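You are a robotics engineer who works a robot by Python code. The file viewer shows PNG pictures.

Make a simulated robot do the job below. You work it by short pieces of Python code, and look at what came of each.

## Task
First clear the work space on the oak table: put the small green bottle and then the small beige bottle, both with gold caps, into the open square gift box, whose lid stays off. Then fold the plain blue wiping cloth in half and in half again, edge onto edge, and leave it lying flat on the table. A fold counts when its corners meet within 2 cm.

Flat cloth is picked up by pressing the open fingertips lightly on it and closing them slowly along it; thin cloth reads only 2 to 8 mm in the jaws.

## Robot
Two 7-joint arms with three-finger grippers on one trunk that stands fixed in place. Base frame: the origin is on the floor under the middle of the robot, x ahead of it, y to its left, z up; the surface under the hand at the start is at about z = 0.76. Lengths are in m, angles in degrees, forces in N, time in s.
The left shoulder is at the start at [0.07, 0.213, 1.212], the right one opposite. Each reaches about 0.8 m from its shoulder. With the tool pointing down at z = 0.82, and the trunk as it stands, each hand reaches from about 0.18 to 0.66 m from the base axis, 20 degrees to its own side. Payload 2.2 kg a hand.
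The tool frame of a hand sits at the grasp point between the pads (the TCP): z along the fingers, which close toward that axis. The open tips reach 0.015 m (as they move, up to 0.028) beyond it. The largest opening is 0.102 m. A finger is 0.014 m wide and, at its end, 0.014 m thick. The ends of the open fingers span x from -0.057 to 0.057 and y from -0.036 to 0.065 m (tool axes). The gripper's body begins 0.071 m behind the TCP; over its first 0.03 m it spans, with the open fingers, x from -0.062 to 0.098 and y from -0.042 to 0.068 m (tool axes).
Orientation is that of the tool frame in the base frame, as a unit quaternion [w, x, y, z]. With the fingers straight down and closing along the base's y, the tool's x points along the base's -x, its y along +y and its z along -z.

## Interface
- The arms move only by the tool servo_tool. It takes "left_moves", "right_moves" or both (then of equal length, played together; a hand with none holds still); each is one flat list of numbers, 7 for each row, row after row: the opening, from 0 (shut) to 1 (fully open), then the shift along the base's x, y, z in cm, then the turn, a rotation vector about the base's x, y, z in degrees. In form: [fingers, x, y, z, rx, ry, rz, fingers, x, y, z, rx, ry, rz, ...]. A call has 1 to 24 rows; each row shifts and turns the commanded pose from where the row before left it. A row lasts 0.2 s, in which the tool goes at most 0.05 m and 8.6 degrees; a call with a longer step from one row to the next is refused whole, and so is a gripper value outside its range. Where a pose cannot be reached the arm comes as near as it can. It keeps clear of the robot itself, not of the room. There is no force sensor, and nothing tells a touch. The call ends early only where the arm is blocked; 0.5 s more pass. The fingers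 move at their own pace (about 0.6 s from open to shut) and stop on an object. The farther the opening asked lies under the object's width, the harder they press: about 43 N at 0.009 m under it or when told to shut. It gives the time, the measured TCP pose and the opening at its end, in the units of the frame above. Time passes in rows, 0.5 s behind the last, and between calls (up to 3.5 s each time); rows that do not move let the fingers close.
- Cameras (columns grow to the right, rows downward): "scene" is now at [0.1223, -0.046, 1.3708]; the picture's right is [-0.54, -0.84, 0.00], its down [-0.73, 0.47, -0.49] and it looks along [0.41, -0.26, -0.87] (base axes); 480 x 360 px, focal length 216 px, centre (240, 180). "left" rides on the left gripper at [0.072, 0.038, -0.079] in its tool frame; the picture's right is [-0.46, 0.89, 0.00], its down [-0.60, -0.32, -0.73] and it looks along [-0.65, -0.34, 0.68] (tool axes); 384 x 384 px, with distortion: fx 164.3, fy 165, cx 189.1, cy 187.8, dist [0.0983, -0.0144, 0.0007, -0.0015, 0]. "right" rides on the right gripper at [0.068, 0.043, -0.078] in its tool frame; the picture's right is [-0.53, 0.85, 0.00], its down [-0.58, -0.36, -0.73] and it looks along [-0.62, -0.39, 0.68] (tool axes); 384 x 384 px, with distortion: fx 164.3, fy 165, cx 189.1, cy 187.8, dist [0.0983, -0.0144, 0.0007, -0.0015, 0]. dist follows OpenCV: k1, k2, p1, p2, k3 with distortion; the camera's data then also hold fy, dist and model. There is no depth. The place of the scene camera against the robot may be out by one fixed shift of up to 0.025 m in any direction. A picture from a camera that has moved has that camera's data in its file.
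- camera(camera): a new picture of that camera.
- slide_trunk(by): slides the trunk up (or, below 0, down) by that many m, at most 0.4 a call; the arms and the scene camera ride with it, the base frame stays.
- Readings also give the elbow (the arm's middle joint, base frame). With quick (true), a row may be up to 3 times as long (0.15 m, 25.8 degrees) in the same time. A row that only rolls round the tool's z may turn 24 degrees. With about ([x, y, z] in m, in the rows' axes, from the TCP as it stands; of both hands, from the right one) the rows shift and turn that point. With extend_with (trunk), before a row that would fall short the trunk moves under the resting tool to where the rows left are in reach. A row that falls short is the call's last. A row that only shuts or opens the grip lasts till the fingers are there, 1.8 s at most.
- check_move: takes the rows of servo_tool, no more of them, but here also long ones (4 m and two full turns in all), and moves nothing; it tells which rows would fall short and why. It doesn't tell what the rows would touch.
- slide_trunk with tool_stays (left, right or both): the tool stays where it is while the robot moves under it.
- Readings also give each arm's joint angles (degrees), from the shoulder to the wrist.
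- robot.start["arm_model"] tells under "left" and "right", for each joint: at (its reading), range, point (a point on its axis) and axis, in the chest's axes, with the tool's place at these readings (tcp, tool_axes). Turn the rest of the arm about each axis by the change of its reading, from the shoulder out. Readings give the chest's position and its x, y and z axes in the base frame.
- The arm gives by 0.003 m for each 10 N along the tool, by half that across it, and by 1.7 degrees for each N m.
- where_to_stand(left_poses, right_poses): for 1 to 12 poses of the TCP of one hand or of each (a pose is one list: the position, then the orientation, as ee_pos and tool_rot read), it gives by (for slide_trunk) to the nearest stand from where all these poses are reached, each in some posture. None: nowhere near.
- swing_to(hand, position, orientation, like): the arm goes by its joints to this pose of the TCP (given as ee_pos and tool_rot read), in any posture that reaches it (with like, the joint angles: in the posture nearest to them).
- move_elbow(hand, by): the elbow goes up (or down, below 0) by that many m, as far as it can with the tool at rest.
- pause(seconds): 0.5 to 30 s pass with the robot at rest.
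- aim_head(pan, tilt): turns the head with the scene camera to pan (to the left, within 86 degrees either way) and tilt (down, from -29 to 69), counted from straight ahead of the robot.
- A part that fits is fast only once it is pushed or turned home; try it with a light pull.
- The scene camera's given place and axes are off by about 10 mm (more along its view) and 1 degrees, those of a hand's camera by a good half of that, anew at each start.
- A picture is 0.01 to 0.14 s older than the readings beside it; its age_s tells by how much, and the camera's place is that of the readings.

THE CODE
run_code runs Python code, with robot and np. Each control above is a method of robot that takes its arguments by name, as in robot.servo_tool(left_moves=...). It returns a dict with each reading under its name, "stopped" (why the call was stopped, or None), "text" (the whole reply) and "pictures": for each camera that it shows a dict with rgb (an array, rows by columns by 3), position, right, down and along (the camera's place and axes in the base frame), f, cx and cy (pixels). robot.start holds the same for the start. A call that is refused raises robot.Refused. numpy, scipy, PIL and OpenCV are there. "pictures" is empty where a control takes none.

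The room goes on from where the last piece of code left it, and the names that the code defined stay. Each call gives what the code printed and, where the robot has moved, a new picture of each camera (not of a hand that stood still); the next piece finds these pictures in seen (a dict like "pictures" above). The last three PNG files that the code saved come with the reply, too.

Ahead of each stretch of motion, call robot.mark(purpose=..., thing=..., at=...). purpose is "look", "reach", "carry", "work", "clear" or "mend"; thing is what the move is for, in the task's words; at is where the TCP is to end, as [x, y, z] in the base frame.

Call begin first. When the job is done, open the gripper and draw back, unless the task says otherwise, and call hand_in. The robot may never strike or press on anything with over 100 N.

Request:
begin()

```text
The code runs in /workdir/runs/start0.
time: 0.0
left_ee_pos: [0.467, -0.0948, 1.1789]
left_tool_rot: [0.0, 0.0, 1.0, 0.0]
left_opening: 0.0999
left_joint angles: [110.1, -7.3, -82.6, 58.7, -75.0, 104.0, -110.8]
left_elbow: [0.3461, 0.1472, 1.3169]
right_ee_pos: [0.3135, -0.3751, 1.1362]
right_tool_rot: [0.0, 0.001, 1.0, 0.0]
right_opening: 0.0997
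right_joint angles: [75.4, 88.0, -44.9, 124.0, -72.2, 115.2, -140.2]
right_elbow: [0.1048, -0.5134, 1.226]
trunk travel left (down, up): [-0.749, 0.191]
chest position: [-0.0002, -0.0008, 1.2114]
chest axes: [[1.0, 0.0, 0.0], [0.0, 1.0, 0.0], [0.0, 0.0, 1.0]]
head pan, tilt: [-32.5, 60.6]
at 0 s; pictures: scene, right, left
```

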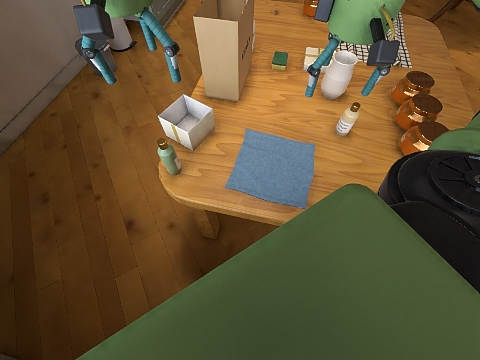

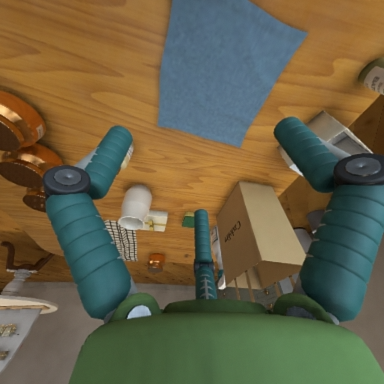

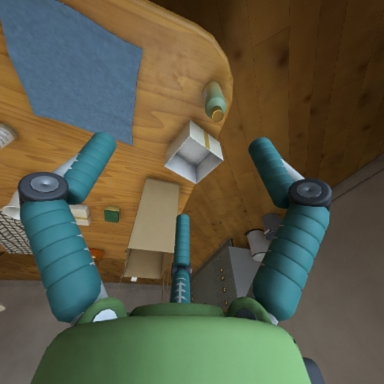

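```python
import json, os
from PIL import Image
print(robot.start.keys())
for k,v in robot.start.items():
    if k!='pictures': print(k, v)
for c,p in robot.start['pictures'].items():
    print(c, {k:(v if k!='rgb' else v.shape) for k,v in p.items()})
    im=Image.fromarray(p['rgb']); im=im.resize((im.width*3, im.height*3), Image.LANCZOS); im.save(f'{c}0.png')
print(os.listdir('.'))
```

```text
dict_keys(['stopped', 'text', 'time', 'left_ee_pos', 'left_tool_rot', 'left_opening', 'left_joint angles', 'left_elbow', 'right_ee_pos', 'right_tool_rot', 'right_opening', 'right_joint angles', 'right_elbow', 'trunk travel left (down, up)', 'chest position', 'chest axes', 'head pan, tilt', 'pictures', 'arm_model'])
stopped None
text time: 0.0
left_ee_pos: [0.467, -0.0948, 1.1789]
left_tool_rot: [0.0, 0.0, 1.0, 0.0]
left_opening: 0.0999
left_joint angles: [110.1, -7.3, -82.6, 58.7, -75.0, 104.0, -110.8]
left_elbow: [0.3461, 0.1472, 1.3169]
right_ee_pos: [0.3135, -0.3751, 1.1362]
right_tool_rot: [0.0, 0.001, 1.0, 0.0]
right_opening: 0.0997
right_joint angles: [75.4, 88.0, -44.9, 124.0, -72.2, 115.2, -140.2]
right_elbow: [0.1048, -0.5134, 1.226]
trunk travel left (down, up): [-0.749, 0.191]
chest position: [-0.0002, -0.0008, 1.2114]
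chest axes: [[1.0, 0.0, 0.0], [0.0, 1.0, 0.0], [0.0, 0.0, 1.0]]
head pan, tilt: [-32.5, 60.6]
time 0.0
left_ee_pos [0.467, -0.0948, 1.1789]
left_tool_rot [0.0, 0.0, 1.0, 0.0]
left_opening 0.0999
left_joint angles [110.1, -7.3, -82.6, 58.7, -75.0, 104.0, -110.8]
left_elbow [0.3461, 0.1472, 1.3169]
right_ee_pos [0.3135, -0.3751, 1.1362]
right_tool_rot [0.0, 0.001, 1.0, 0.0]
right_opening 0.0997
right_joint angles [75.4, 88.0, -44.9, 124.0, -72.2, 115.2, -140.2]
right_elbow [0.1048, -0.5134, 1.226]
trunk travel left (down, up) [-0.749, 0.191]
chest position [-0.0002, -0.0008, 1.2114]
chest axes [[1.0, 0.0, 0.0], [0.0, 1.0, 0.0], [0.0, 0.0, 1.0]]
head pan, tilt [-32.5, 60.6]
arm_model {'left': {'at': [110.07, -7.31, -82.62, 58.73, -75.01, 104.05, -110.79], 'range': [[-66.0, 170.0], [-23.0, 147.0], [-147.0, 147.0], [2.0, 144.0], [-164.0, 164.0], [-115.0, 115.0], [-172.0, 172.0]], 'point': [[0.07, 0.1462, 0.0], [0.07, 0.2133, 0.0], [0.1543, 0.2018, 0.0308], [0.3463, 0.1466, 0.1049], [0.4023, 0.0774, 0.1337], [0.4675, -0.0943, 0.1797], [0.4675, -0.0943, 0.1247]], 'axis': [[0.0, -1.0, 0.0], [-0.3432, 0.0, 0.9393], [-0.9316, 0.1273, -0.3404], [0.325, -0.1273, -0.9371], [-0.3445, 0.9069, -0.2427], [0.9348, 0.3551, -0.0001], [0.0001, 0.0, 1.0]], 'slides': [False, False, False, False, False, False, False], 'tcp': [0.4675, -0.0943, -0.0338], 'tool_axes': [[-1.0, -0.0002, 0.0001], [-0.0002, 1.0, 0.0], [-0.0001, 0.0, -1.0]]}, 'right': {'at': [75.39, 87.97, -44.89, 124.0, -72.24, 115.16, -140.16], 'range': [[-66.0, 170.0], [-23.0, 147.0], [-147.0, 147.0], [2.0, 144.0], [-164.0, 164.0], [-115.0, 115.0], [-172.0, 172.0]], 'point': [[0.07, -0.1462, 0.0], [0.07, -0.2133, 0.0], [0.0731, -0.3037, -0.0008], [0.1051, -0.514, 0.0119], [0.1816, -0.4857, 0.0578], [0.3132, -0.376, 0.1384], [0.3132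, -0.376, 0.0834]], 'axis': [[0.0, -1.0, 0.0], [-0.2523, 0.0, -0.9676], [0.0343, -0.9994, -0.0089], [-0.5071, -0.0251, 0.8615], [0.6948, 0.5796, 0.4258], [-0.6404, 0.7681, -0.0004], [0.0008, 0.0001, -1.0]], 'slides': [False, False, False, False, False, False, False], 'tcp': [0.3134, -0.376, -0.0751], 'tool_axes': [[-1.0, 0.0003, -0.0008], [0.0003, 1.0, 0.0001], [0.0008, 0.0001, -1.0]]}}
scene {'position': array([ 0.1223, -0.046 ,  1.3708]), 'right': array([-0.5367, -0.8438,  0.    ]), 'down': array([-0.7349,  0.4675, -0.4913]), 'along': array([ 0.4146, -0.2637, -0.871 ]), 'f': 216.3, 'cx': 240.0, 'cy': 180.0, 'age_s': 0.025, 'rgb': (360, 480, 3)}
right {'position': array([ 0.2452, -0.3321,  1.2156]), 'right': array([ 5.335e-01,  8.457e-01, -8.000e-04]), 'down': array([ 0.5762, -0.3627,  0.7325]), 'along': array([ 0.6192, -0.3913, -0.6808]), 'f': 164.3, 'cx': 189.1, 'cy': 187.8, 'fy': 165.0, 'dist': array([ 0.0983, -0.0144,  0.0007, -0.0015,  0.    ]), 'model': 'radial', 'age_s': 0.041, 'rgb': (384, 384, 3)}
left {'position': array([ 0.3954, -0.0572,  1.2564]), 'right': array([4.660e-01, 8.847e-01, 2.000e-04]), 'down': array([ 0.6036, -0.3181,  0.731 ]), 'along': array([ 0.6468, -0.3406, -0.6824]), 'f': 164.3, 'cx': 189.1, 'cy': 187.8, 'fy': 165.0, 'dist': array([ 0.0983, -0.0144,  0.0007, -0.0015,  0.    ]), 'model': 'radial', 'age_s': 0.051, 'rgb': (384, 384, 3)}
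['now.json', '.link', 'left0.png', '.new', '.mark', '.shown', 'right0.png', 'scene0.png', 'printed.txt', 'pics']
at 0 s; pictures: scene0.png, right0.png, left0.png
```

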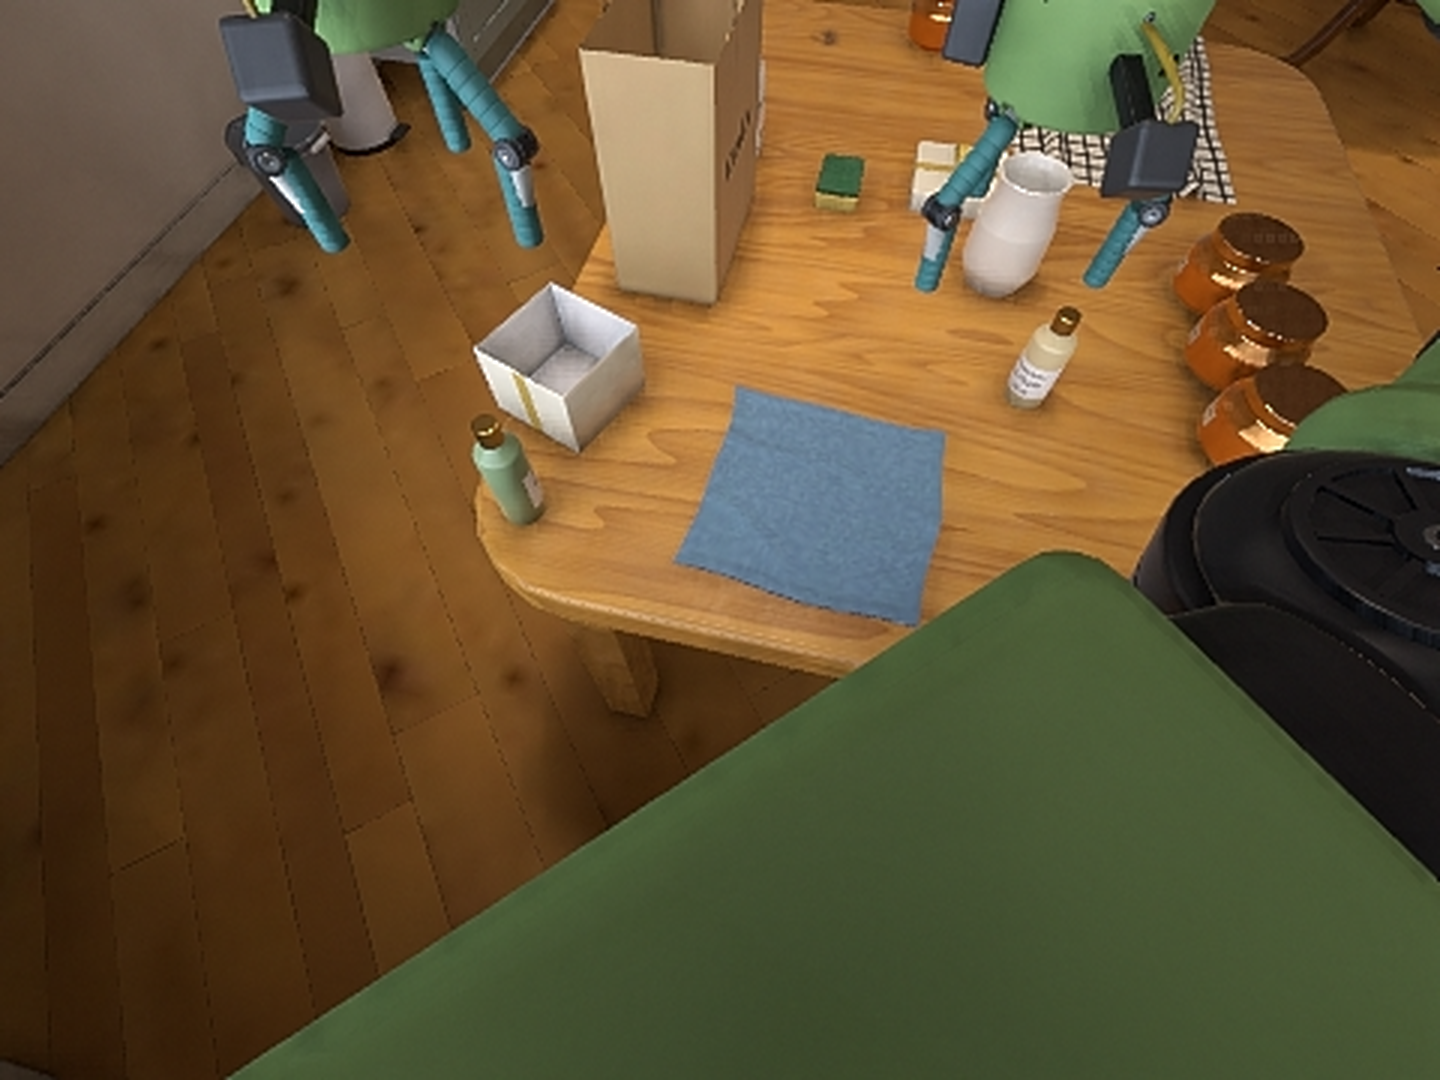

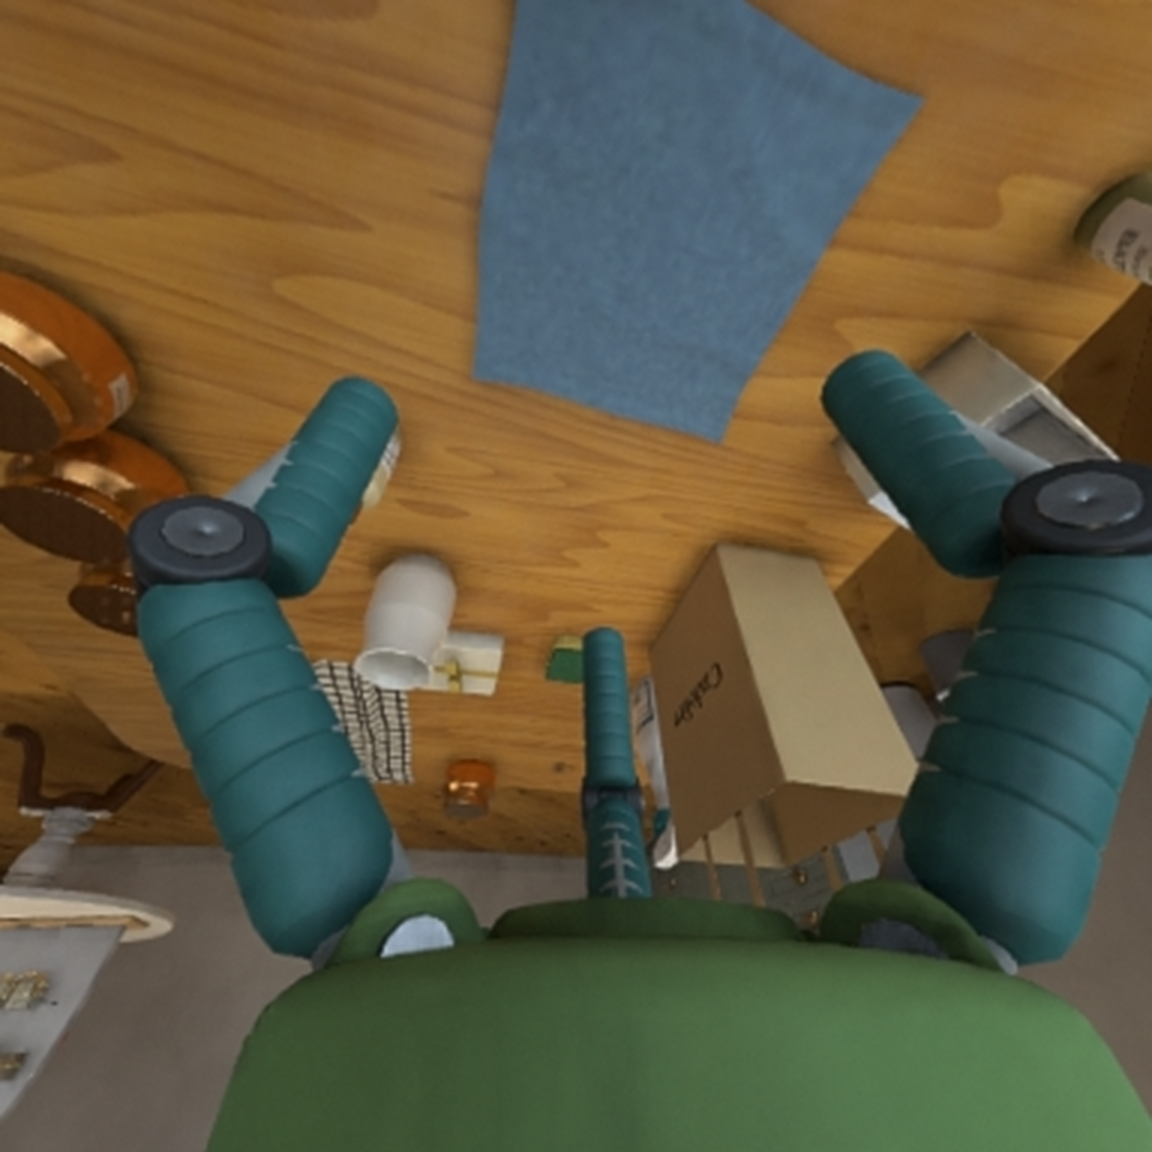

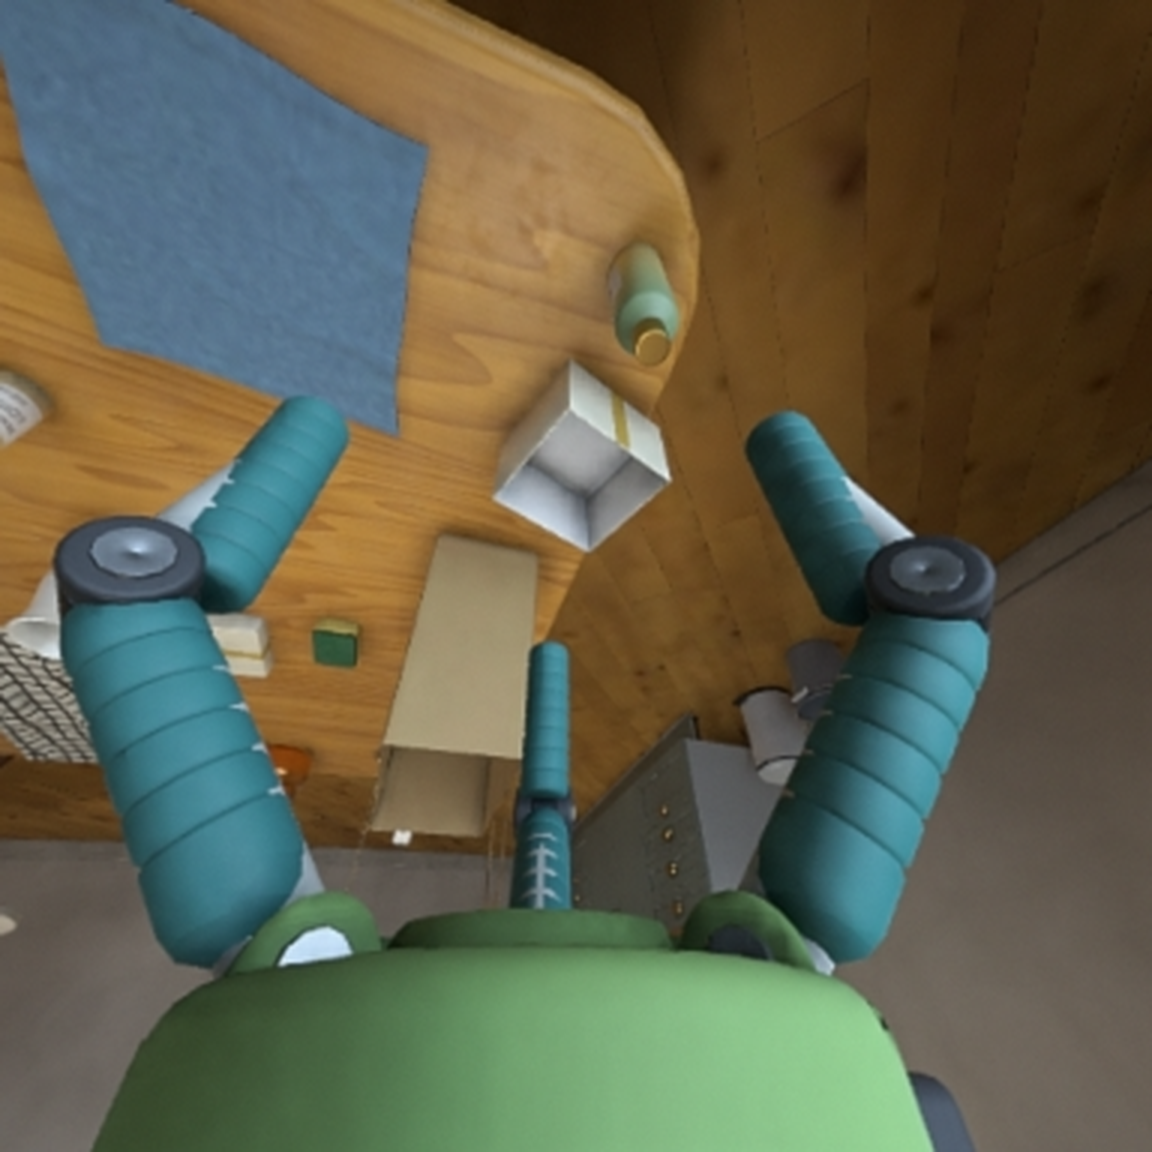

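```python
import cv2
from scipy.spatial.transform import Rotation as Rot
from PIL import ImageDraw
np.set_printoptions(precision=4, suppress=True)
def Kd(p):
    K=np.array([[p['f'],0,p['cx']],[0,p.get('fy',p['f']),p['cy']],[0,0,1.]])
    return K, np.array(p.get('dist',np.zeros(5)),float)
def ray(p,u,v):
    K,d=Kd(p)
    xy=cv2.undistortPointsIter(np.array([[[u,v]]],float),K,d,None,None,(cv2.TERM_CRITERIA_COUNT|cv2.TERM_CRITERIA_EPS,100,1e-9))[0,0]
    r=xy[0]*np.array(p['right'])+xy[1]*np.array(p['down'])+np.array(p['along'])
    return np.array(p['position']), r/np.linalg.norm(r)
def onz(p,u,v,z):
    o,r=ray(p,u,v); return o+r*(z-o[2])/r[2]
def proj(p,X):
    X=np.atleast_2d(np.array(X,float))-np.array(p['position'])
    C=np.stack([X@np.array(p['right']),X@np.array(p['down']),X@np.array(p['along'])],1)
    K,d=Kd(p)
    return cv2.projectPoints(C,np.zeros(3),np.zeros(3),K,d)[0][:,0]
def tri(obs):
    A=np.zeros((3,3));b=np.zeros(3);rs=[]
    for p,u,v in obs:
        o,r=ray(p,u,v);M=np.eye(3)-np.outer(r,r);A+=M;b+=M@o;rs.append((o,M))
    X=np.linalg.solve(A,b)
    return X,[round(float(np.linalg.norm(M@(X-o))),4) for o,M in rs]
def crop(p,box,s,name,grid=10):
    im=Image.fromarray(p['rgb']).crop(box); im=im.resize((im.width*s,im.height*s),Image.BICUBIC)
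    d=ImageDraw.Draw(im)
    if grid:
        for x in range((box[0]//grid+1)*grid,box[2],grid):
            X=(x-box[0]+.5)*s; d.line([X,0,X,6],fill='red'); d.text((X-8,8),str(x),fill='yellow')
        for y in range((box[1]//grid+1)*grid,box[3],grid):
            Y=(y-box[1]+.5)*s; d.line([0,Y,6,Y],fill='red'); d.text((8,Y-5),str(y),fill='yellow')
    im.save(name); return im
P0=robot.start['pictures'];S,L,R=P0['scene'],P0['left'],P0['right']
def t3(*a): return tri([(p,u/3-.33,v/3-.33) for p,u,v in a])
print('cloth far-left',t3((S,737,387),(L,398,436),(R,722,442)))
print('cloth far-right',t3((S,945,434),(L,104,343),(R,474,378)))
print('cloth near-left',t3((S,677,562),(L,429,148),(R,923,99)))
print('green cap',t3((S,486,424),(L,652,346)))
print('box top near',t3((S,566,397),(L,571,410)))
print('box bot near',t3((S,578,451),(L,573,359),(R,971,331)))
print('box top far',t3((S,552,283),(L,588,550)))
print('box top left',t3((S,475,347),(L,671,480)))
print('box top right',t3((S,639,327),(L,494,497)))
print('bag',t3((S,716,304),(L,440,534),(R,718,546)))
print('bag top',t3((S,714,64),(L,384,743),(R,785,781)))
print('bag top2',t3((S,581,49),(L,521,757)))
crop(S,(140,80,260,200),9,'a.png'); crop(L,(150,70,250,200),9,'b.png'); crop(S,(290,30,450,190),7,'c.png')
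```

```text
cloth far-left (array([ 0.5722, -0.3556,  0.7842]), [0.0022, 0.0063, 0.0041])
cloth far-right (array([ 0.388 , -0.5253,  0.7775]), [0.0038, 0.0062, 0.0025])
cloth near-left (array([ 0.4075, -0.175 ,  0.7798]), [0.0015, 0.0061, 0.005])
green cap (array([ 0.553 , -0.0733,  0.9165]), [0.0027, 0.0027])
box top near (array([ 0.5978, -0.1594,  0.8582]), [0.0018, 0.0018])
box bot near (array([ 0.5871, -0.1517,  0.7805]), [0.0018, 0.0052, 0.0061])
box top far (array([ 0.7475, -0.2169,  0.8729]), [0.0015, 0.0015])
box top left (array([ 0.7033, -0.1054,  0.8689]), [0.0015, 0.0015])
box top right (array([ 0.6433, -0.2713,  0.8629]), [0.0022, 0.0022])
bag (array([ 0.7069, -0.4085,  0.7866]), [0.0029, 0.0045, 0.0022])
bag top (array([ 0.71  , -0.4114,  1.0594]), [0.0007, 0.0024, 0.002])
bag top2 (array([ 0.7828, -0.3108,  1.0687]), [0.0006, 0.0006])
at 0 s; pictures: a.png, b.png, c.png
```

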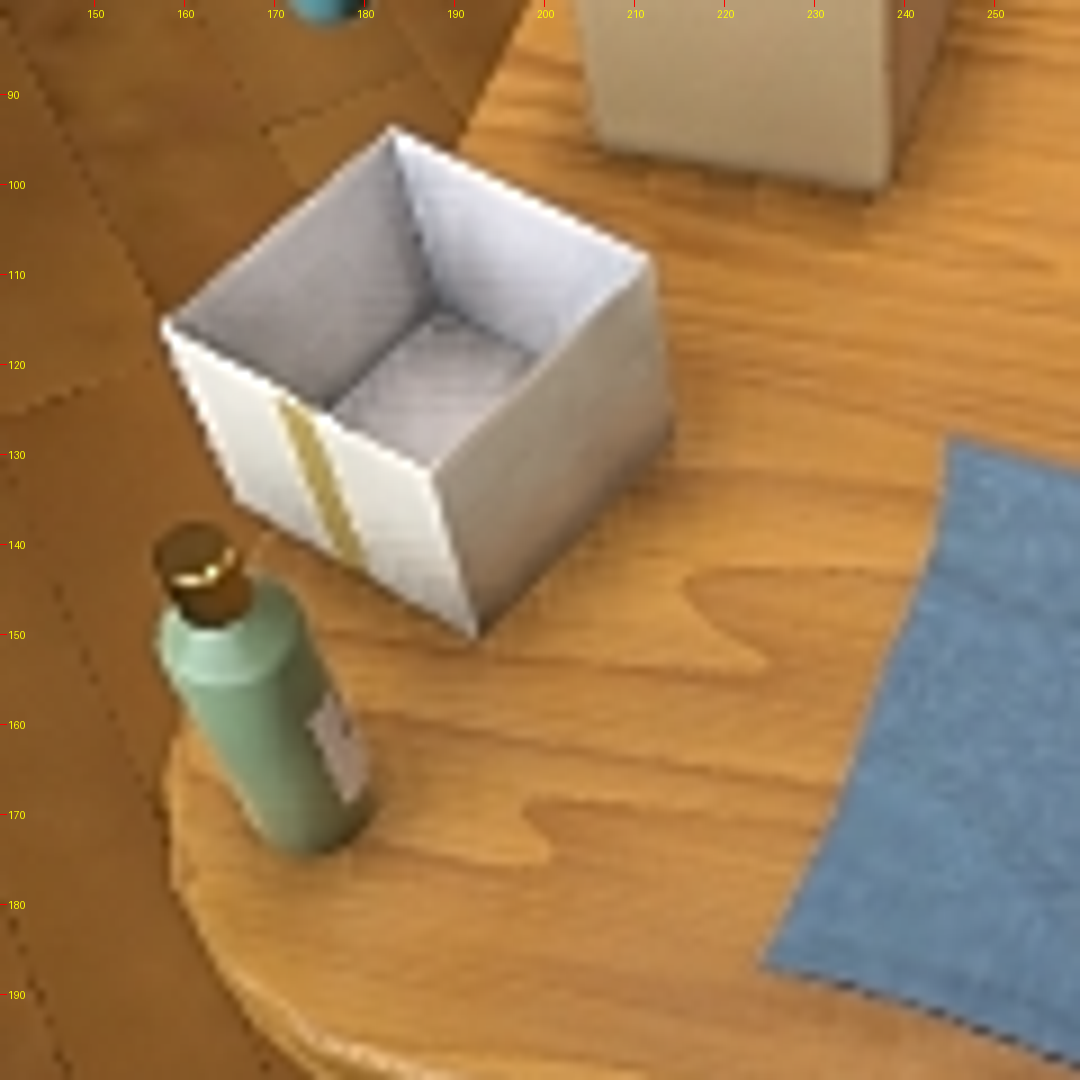

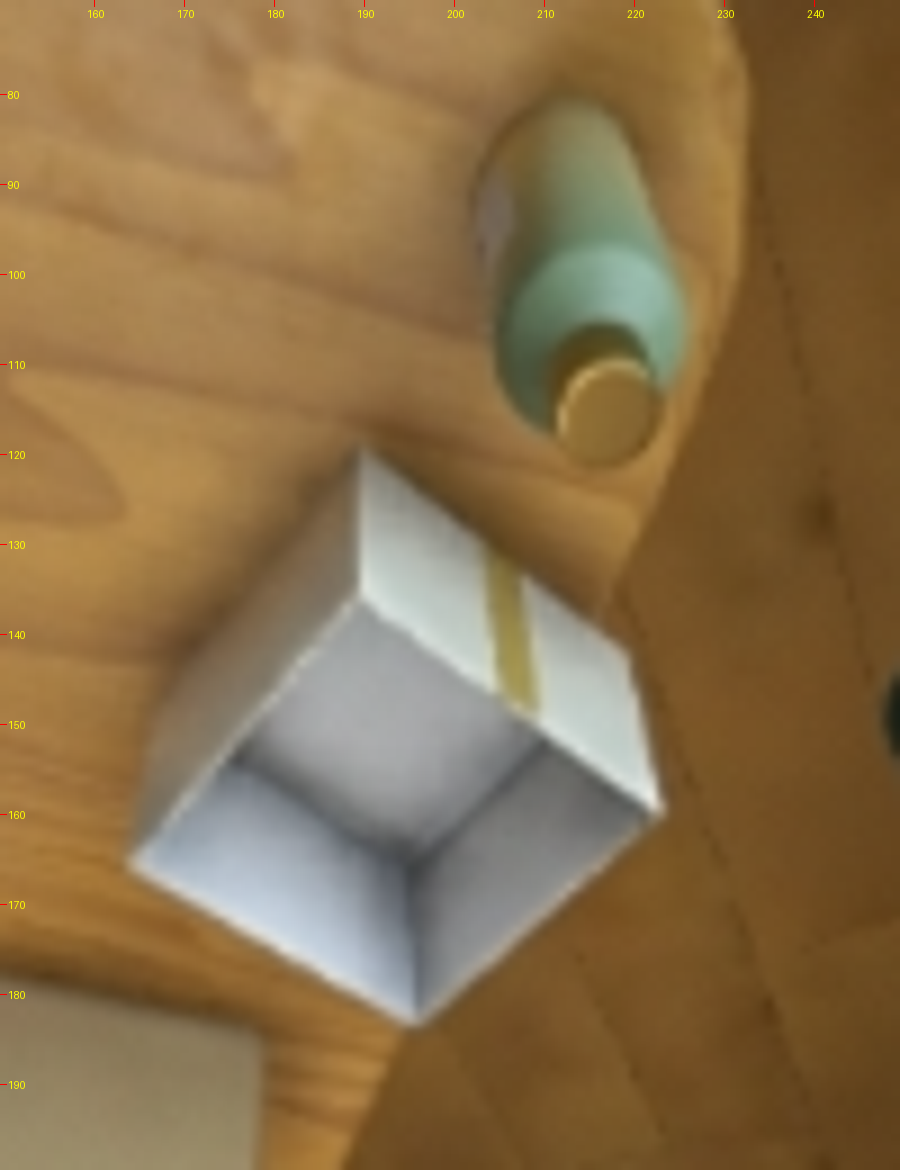

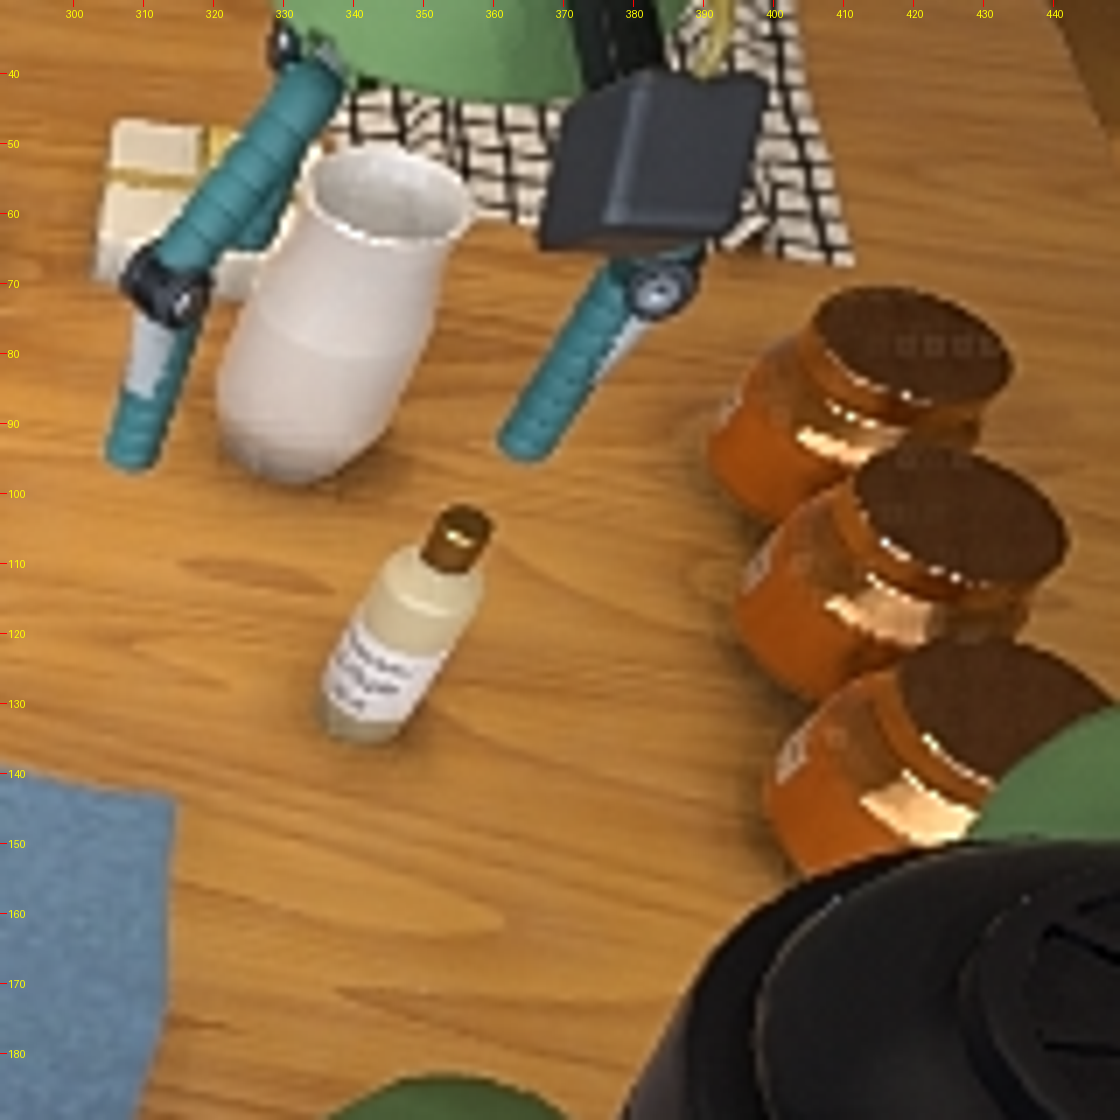

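```python
def ortho(p,z,x0=0.1,x1=0.9,y0=-0.85,y1=0.05,res=0.001):
    # picture up = +x, picture left = +y
    xs=np.arange(x1,x0,-res); ys=np.arange(y1,y0,-res)
    X,Y=np.meshgrid(xs,ys,indexing='ij')
    Pn=np.stack([X,Y,np.full_like(X,z)],-1)-np.array(p['position'])
    c=np.stack([Pn@np.array(p['right']),Pn@np.array(p['down']),Pn@np.array(p['along'])],-1)
    K,d=Kd(p); zz=np.maximum(c[...,2],1e-3); a=c[...,0]/zz; b=c[...,1]/zz; r2=a*a+b*b
    k=1+d[0]*r2+d[1]*r2*r2
    a2=a*k+2*d[2]*a*b+d[3]*(r2+2*a*a); b2=b*k+d[2]*(r2+2*b*b)+2*d[3]*a*b
    u=(K[0,0]*a2+K[0,2]).astype(np.float32); v=(K[1,1]*b2+K[1,2]).astype(np.float32)
    bad=(c[...,2]<0.01)|(r2>3.2); u[bad]=-10
    return cv2.remap(p['rgb'],u,v,cv2.INTER_CUBIC)
def ortho_save(p,z,name,x0=0.1,x1=0.9,y0=-0.85,y1=0.05,res=0.001,step=0.05,pts=None):
    im=Image.fromarray(ortho(p,z,x0,x1,y0,y1,res)); d=ImageDraw.Draw(im)
    for x in np.arange(np.ceil(x0/step)*step,x1,step):
        for y in np.arange(np.ceil(y0/step)*step,y1,step):
            u=(y1-y)/res;v=(x1-x)/res; d.line([u-2,v,u+2,v],fill='red'); d.line([u,v-2,u,v+2],fill='red')
        d.text((2,(x1-x)/res-5),f'{x:.2f}',fill='white')
    for y in np.arange(np.ceil(y0/step)*step,y1,step): d.text(((y1-y)/res-12,2),f'{y:.2f}',fill='white')
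    if pts is not None:
        for q in pts:
            u=(y1-q[1])/res;v=(x1-q[0])/res; d.ellipse([u-3,v-3,u+3,v+3],outline='lime')
    if name: im.save(name)
    return im
ortho_save(S,0.77,'a.png');ortho_save(L,0.77,'b.png');ortho_save(R,0.77,'c.png')
```

```text
at 0 s; pictures: a.png, b.png, c.png
```

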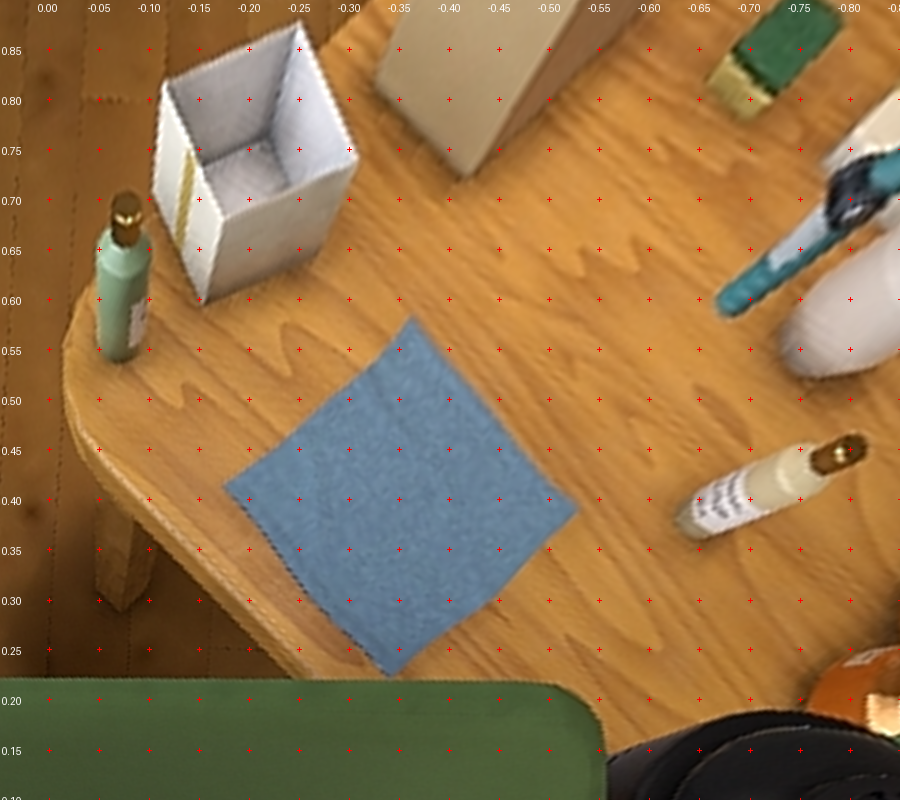

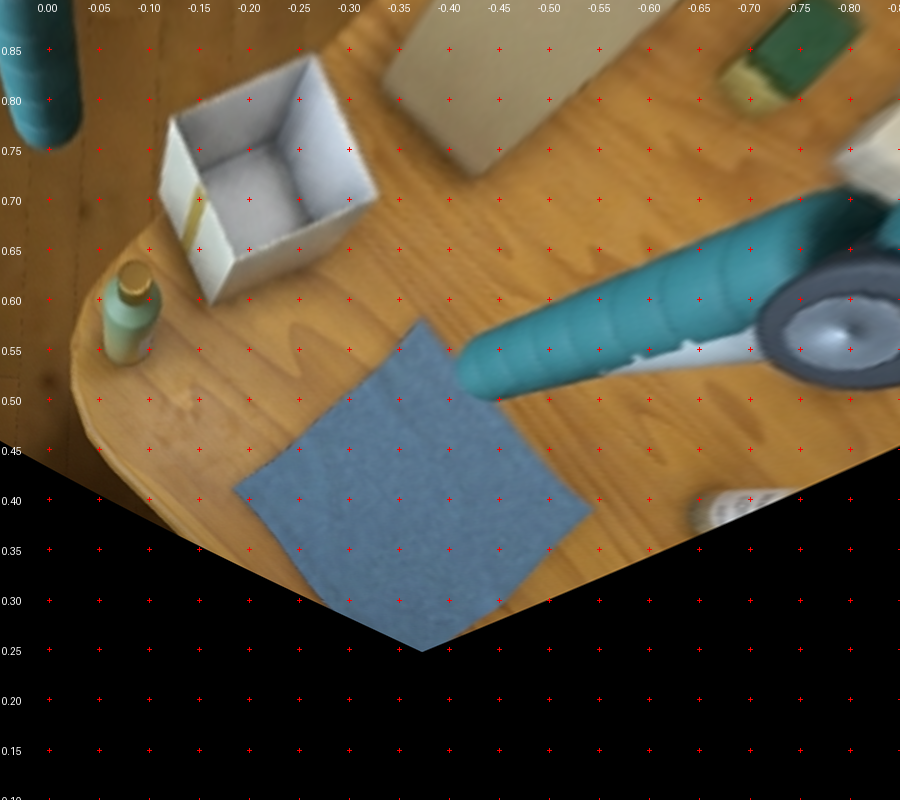

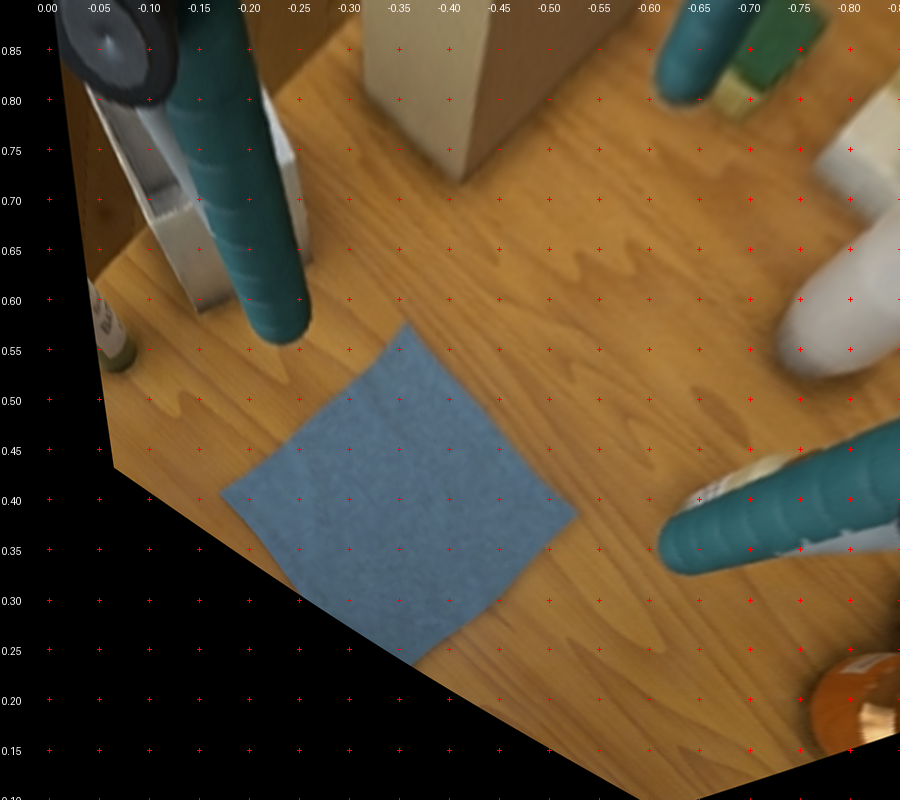

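```python
def q2R(q): return Rot.from_quat([q[1],q[2],q[3],q[0]])
def R2q(r):
    q=r.as_quat(); return [float(q[3]),float(q[0]),float(q[1]),float(q[2])]
DOWN=q2R([0,0,1,0])
def ori(yaw=0,tilt=0,tdir=0):
    # yaw about base z; fingers lean by tilt toward the azimuth tdir
    a=np.radians(tdir); ax=np.array([np.sin(a),-np.cos(a),0])
    return Rot.from_rotvec(ax*np.radians(tilt))*Rot.from_euler('z',yaw,degrees=True)*DOWN
print(ori(0,10,0).apply([0,0,1]))
def pose(p,r): return [float(x) for x in p]+R2q(r)
def wts(**k):
    r=robot.where_to_stand(**k); return r['text']
for nm,p,r in [('green',(0.558,-0.072,0.89),ori()),('green up',(0.558,-0.072,1.01),ori()),('box1',(0.639,-0.171,0.895),ori()),('box1 5',(0.639,-0.171,0.895),ori(0,5)),('box1 up',(0.639,-0.171,1.01),ori()),('box2',(0.661,-0.22,0.895),ori()),('box2 5',(0.661,-0.22,0.895),ori(0,5)),('box2 10',(0.661,-0.22,0.895),ori(0,10)),('beige',(0.382,-0.648,0.89),ori())]:
    print(nm,wts(right_poses=[pose(p,r)]))
```

```text
[ 0.1736  0.     -0.9848]
green by: 0.0
green up by: 0.1
box1 by: None
box1 5 by: -0.1
box1 up by: None
box2 by: None
box2 5 by: None
box2 10 by: None
beige by: -0.1
at 0 s; pictures: scene
```

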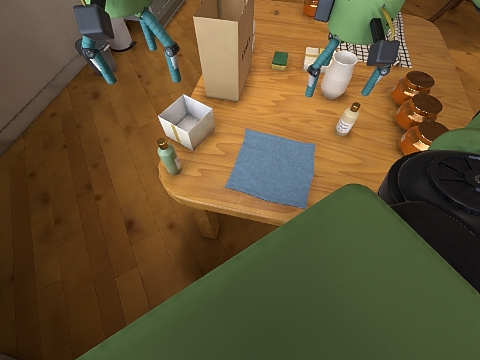

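```python
from scipy.optimize import least_squares
AM=robot.start['arm_model']
def fk(hand,q,chest=np.array([0,0,1.2114]),full=False):
    m=AM[hand]; Rm=np.eye(3); t=np.zeros(3); pts=[]
    for i in range(7):
        p=np.array(m['point'][i]); a=np.array(m['axis'][i]); a=a/np.linalg.norm(a)
        pts.append(Rm@p+t+chest)
        Ri=Rot.from_rotvec(a*np.radians(q[i]-m['at'][i])).as_matrix()
        t=Rm@(p-Ri@p)+t; Rm=Rm@Ri
    pos=Rm@np.array(m['tcp'])+t+chest; Ro=Rm@np.array(m['tool_axes']).T
    return (pos,Ro,np.array(pts)) if full else (pos,Ro)
def ik(hand,p,r,q0,cz=1.2114,marg=2,w=0.002):
    lo,hi=np.array(AM[hand]['range']).T; lo=lo+marg;hi=hi-marg
    q0=np.clip(q0,lo+1e-3,hi-1e-3)
    def f(q):
        a,b=fk(hand,q,np.array([0,0,cz]))
        return np.r_[(a-p)*100,(Rot.from_matrix(b)*r.inv()).as_rotvec()*20,w*(q-q0)]
    s=least_squares(f,q0,bounds=(lo,hi))
    return s.x,np.linalg.norm(s.fun[:3])/100,np.degrees(np.linalg.norm(s.fun[3:6])/20)
qR=np.array(robot.start['right_joint angles']);qL=np.array(robot.start['left_joint angles'])
for cz in (1.2114,1.14):
  for nm,p in [('green',(0.558,-0.072,0.89)),('green up',(0.558,-0.072,1.01)),('box1',(0.639,-0.171,0.895)),('box1 up',(0.639,-0.171,1.01)),('box2',(0.661,-0.22,0.895)),('box2 up',(0.661,-0.22,1.01)),('beige',(0.382,-0.648,0.89))]:
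    for t in (0,10,15,20):
        q,e,ea=ik('right',np.array(p),ori(0,t,0 if nm!='beige' else -50),qR,cz)
        print(cz,nm,t,np.round(q),round(e,4),round(ea,1))
```

```text
1.2114 green 0 [  70.   15.  -76.   65. -111.   90. -132.] 0.0 0.0
1.2114 green 10 [  67.   20.  -75.   79. -121.   86. -124.] 0.0 0.0
1.2114 green 15 [  65.   21.  -75.   84. -126.   85. -121.] 0.0 0.0
1.2114 green 20 [  63.   23.  -75.   89. -132.   84. -117.] 0.0 0.0
1.2114 green up 0 [  81.   16.  -72.   70. -103.  101. -128.] 0.0 0.0
1.2114 green up 10 [  79.   20.  -72.   83. -111.   98. -122.] 0.0 0.0
1.2114 green up 15 [  78.   22.  -71.   89. -116.   96. -119.] 0.0 0.0
1.2114 green up 20 [  76.   24.  -71.   94. -121.   95. -117.] 0.0 0.0
1.2114 box1 0 [  77.    7.  -76.   24. -106.   83. -164.] 0.0001 0.0
1.2114 box1 10 [  72.   20.  -75.   53. -114.   79. -148.] 0.0 0.0
1.2114 box1 15 [  70.   24.  -74.   62. -119.   76. -143.] 0.0 0.0
1.2114 box1 20 [  68.   27.  -73.   69. -124.   73. -139.] 0.0 0.0
1.2114 box1 up 0 [  87.   12.  -74.   35. -104.   96. -158.] 0.0001 0.0
1.2114 box1 up 10 [  82.   22.  -72.   59. -110.   91. -146.] 0.0 0.0
1.2114 box1 up 15 [  81.   26.  -71.   67. -113.   88. -142.] 0.0 0.0
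1.2114 box1 up 20 [  79.   29.  -70.   74. -117.   86. -139.] 0.0 0.0
1.2114 box2 0 [  80.   10.  -91.   19.  -91.   77. -170.] 0.0087 2.7
1.2114 box2 10 [  74.   20.  -75.   41. -111.   76. -160.] 0.0 0.0
1.2114 box2 15 [  71.   25.  -73.   52. -115.   73. -153.] 0.0 0.0
1.2114 box2 20 [  69.   28.  -72.   60. -120.   70. -148.] 0.0 0.0
1.2114 box2 up 0 [  91.   10.  -89.   20.  -91.   90. -170.] 0.0046 1.4
1.2114 box2 up 10 [  84.   23.  -72.   48. -108.   88. -157.] 0.0 0.0
1.2114 box2 up 15 [  82.   27.  -71.   58. -112.   86. -152.] 0.0 0.0
1.2114 box2 up 20 [  79.   31.  -70.   66. -115.   83. -148.] 0.0 0.0
1.2114 beige 0 [ 117.   84. -145.   80.  -97.   60. -170.] 0.0281 16.9
1.2114 beige 10 [ -34.  106.   -9.   84.  -90.   40. -170.] 0.0157 10.1
1.2114 beige 15 [ -32.  108.  -14.   85.  -90.   35. -170.] 0.0101 6.6
1.2114 beige 20 [ -31.  109.  -18.   85.  -90.   30. -170.] 0.0046 3.1
1.14 green 0 [  76.   16.  -74.   70. -107.   97. -129.] 0.0 0.0
1.14 green 10 [  74.   21.  -73.   83. -115.   93. -122.] 0.0 0.0
1.14 green 15 [  72.   22.  -73.   88. -120.   92. -119.] 0.0 0.0
1.14 green 20 [  71.   24.  -73.   93. -125.   91. -117.] 0.0 0.0
1.14 green up 0 [  89.   14.  -70.   67.  -99.  108. -129.] 0.0 0.0
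1.14 green up 10 [  87.   19.  -70.   81. -105.  103. -122.] 0.0 0.0
1.14 green up 15 [  86.   21.  -69.   87. -109.  102. -120.] 0.0 0.0
1.14 green up 20 [  84.   23.  -69.   92. -113.  100. -117.] 0.0 0.0
1.14 box1 0 [  83.   12.  -75.   34. -105.   92. -159.] 0.0001 0.0
1.14 box1 10 [  78.   22.  -73.   58. -111.   87. -146.] 0.0 0.0
1.14 box1 15 [  76.   26.  -72.   66. -115.   84. -142.] 0.0 0.0
1.14 box1 20 [  74.   29.  -71.   73. -120.   81. -138.] 0.0 0.0
1.14 box1 up 0 [  95.    9.  -74.   28. -103.  102. -161.] 0.0001 0.0
1.14 box1 up 10 [  90.   21.  -71.   56. -106.   97. -148.] 0.0 0.0
1.14 box1 up 15 [  88.   25.  -70.   65. -109.   95. -144.] 0.0 0.0
1.14 box1 up 20 [  86.   28.  -69.   72. -113.   92. -140.] 0.0 0.0
1.14 box2 0 [  87.   10.  -90.   20.  -91.   86. -170.] 0.0049 1.5
1.14 box2 10 [  80.   22.  -73.   47. -110.   84. -157.] 0.0 0.0
1.14 box2 15 [  78.   27.  -72.   57. -113.   81. -152.] 0.0 0.0
1.14 box2 20 [  75.   30.  -71.   65. -117.   78. -148.] 0.0 0.0
1.14 box2 up 0 [  98.   10.  -88.   19.  -91.   96. -170.] 0.0073 2.2
1.14 box2 up 10 [  92.   21.  -72.   44. -106.   95. -159.] 0.0 0.0
1.14 box2 up 15 [  89.   26.  -70.   55. -109.   92. -154.] 0.0 0.0
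1.14 box2 up 20 [  87.   30.  -69.   64. -112.   89. -149.] 0.0 0.0
1.14 beige 0 [ -15.  103.   -9.   86.  -90.   64. -170.] 0.0301 17.7
1.14 beige 10 [ -10.  108.  -22.   89.  -90.   51. -170.] 0.0185 11.7
1.14 beige 15 [  -9.  111.  -26.   91.  -90.   44. -170.] 0.013 8.4
1.14 beige 20 [  -9.  113.  -30.   92.  -90.   38. -170.] 0.0077 5.1
at 0 s; pictures: none, as the robot has not moved
```

```python
from scipy.interpolate import CubicSpline, PchipInterpolator
from scipy.spatial.transform import Slerp
ST={'last':robot.start}
CMD={h:[np.array(robot.start[h+'_ee_pos']),q2R(robot.start[h+'_tool_rot']),1.0] for h in('left','right')}
LOG=[]   # (camera, picture, readings)
def keep(r,tag=''):
    if 'left_ee_pos' in r: ST['last']=r
    for c,p in r.get('pictures',{}).items(): LOG.append((c,p,ST['last'],tag))
keep(robot.start,'start')
def meas(h): r=ST['last']; return np.array(r[h+'_ee_pos']),q2R(r[h+'_tool_rot'])
def path(h,wps,n,ease=(1,1),start=None):
    # wps: list of (pos, rot, opening); returns n poses along a smooth path
    s0=start or CMD[h]
    Ps=np.array([s0[0]]+[w[0] for w in wps],float); Rs=Rot.concatenate([s0[1]]+[w[1] for w in wps]); Gs=np.array([s0[2]]+[w[2] for w in wps],float)
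    d=np.array([max(np.linalg.norm(Ps[i+1]-Ps[i]),(Rs[i+1]*Rs[i].inv()).magnitude()*0.33,1e-4) for i in range(len(Ps)-1)])
    s=np.r_[0,np.cumsum(d)]/d.sum()
    v=np.ones(n)
    k=min(2,n//3)
    for i in range(k):
        f=(i+1)/(k+1)
        if ease[0]: v[i]*=f
        if ease[1]: v[n-1-i]*=f
    t=np.clip(np.cumsum(v)/v.sum(),0,1)
    P=PchipInterpolator(s,Ps)(t); Rr=Slerp(s,Rs)(t); G=np.interp(t,s,Gs)
    return [(P[i],Rr[i],float(G[i])) for i in range(n)]
def rows(h,poses):
    p,r,_=CMD[h]; out=[]
    for P,Rr,g in poses:
        out+=[float(np.clip(g,0,1))]+list((np.array(P)-p)*100)+list(np.degrees((Rr*r.inv()).as_rotvec())); p,r=np.array(P),Rr
    return [float(x) for x in out]
def go(left=None,right=None,check=False,tag='',**kw):
    a={}
    if left: a['left_moves']=rows('left',left)
    if right: a['right_moves']=rows('right',right)
    if check:
        for k,v in a.items():
            m=np.array(v).reshape(-1,7); print(k,len(m),'max step',np.linalg.norm(m[:,1:4],axis=1).max().round(2),np.linalg.norm(m[:,4:],axis=1).max().round(2))
        r=robot.check_move(**a); print(r['text']); return r
    r=robot.servo_tool(**a,**kw); keep(r,tag)
    for h,ps in(('left',left),('right',right)):
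        if ps:
            CMD[h]=[np.array(ps[-1][0],float),ps[-1][1],ps[-1][2]]
            p,q=meas(h); print(h,'pos',p,'err mm',((p-CMD[h][0])*1000).round(1),'rot err',np.degrees((q*CMD[h][1].inv()).as_rotvec()).round(1),'open',r[h+'_opening'],'q',r[h+'_joint angles'])
    print('stopped',r['stopped'],'t',r['time'],'chest',r.get('chest position'))
    return r
def snap(c,tag=''):
    r=robot.camera(camera=c); p=r['pictures'][c]; LOG.append((c,p,ST['last'],tag)); return p
pl=path('left',[((0.33,0.17,1.06),ori(0),1)],11)
pr=path('right',[((0.535,-0.10,0.99),ori(-30),1)],11)
go(pl,pr,check=True)
```

```text
left_moves 11 max step 3.57 0.0
right_moves 11 max step 4.25 3.32
every row is in reach
at 0 s; pictures: scene
```

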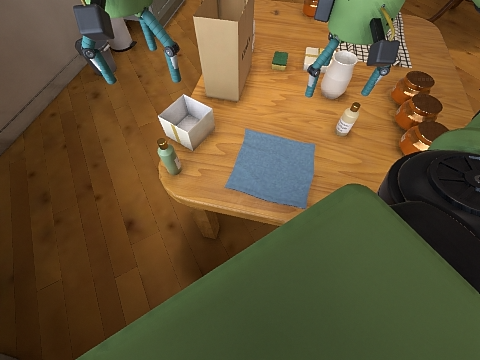

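```python
pr=path('right',[((0.540,-0.092,0.985),ori(-30),0.65)],11)
robot.mark(purpose='reach',thing='small green bottle',at=[0.540,-0.092,0.985])
r=go(pl,pr,tag='above green')
```

```text
left pos [0.3306 0.1702 1.0608] err mm [0.6 0.2 0.8] rot err [0. 0. 0.] open 0.0999 q [97.0, 54.2, -83.1, 136.1, -78.1, 95.6, -97.3]
right pos [ 0.5407 -0.0921  0.9861] err mm [ 0.7 -0.1  1.1] rot err [-0.1  0.   0.1] open 0.0639 q [81.9, 22.4, -79.5, 78.3, -98.9, 95.7, -95.2]
stopped None t 2.9 chest [-0.0002, -0.001, 1.2119]
at 3 s; pictures: scene, right, left
```

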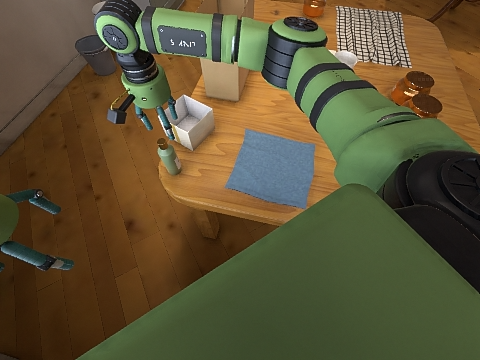

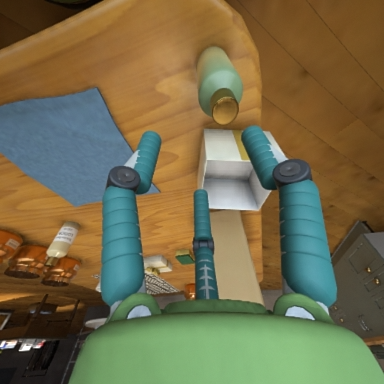

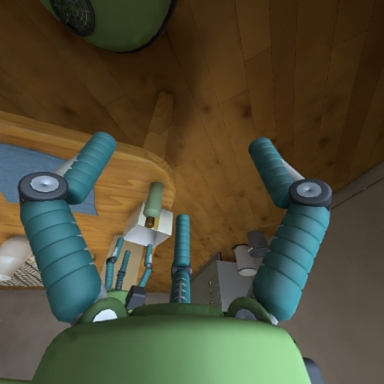

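```python
S1,R1,L1=[seen[c] for c in('scene','right','left')]
print({k:v for k,v in R1.items() if k!='rgb'})
crop(R1,(170,30,300,230),6,'a.png'); crop(R1,(0,70,170,290),5,'b.png'); crop(S1,(100,60,230,190),8,'c.png')
```

```text
{'position': array([ 0.5025, -0.0195,  1.0648]), 'right': array([ 0.8846,  0.4664, -0.002 ]), 'down': array([ 0.3194, -0.6028,  0.7312]), 'along': array([ 0.3399, -0.6474, -0.6821]), 'f': 164.3, 'cx': 189.1, 'cy': 187.8, 'fy': 165.0, 'dist': array([ 0.0983, -0.0144,  0.0007, -0.0015,  0.    ]), 'model': 'radial', 'age_s': 0.049}
at 3 s; pictures: a.png, b.png, c.png
```

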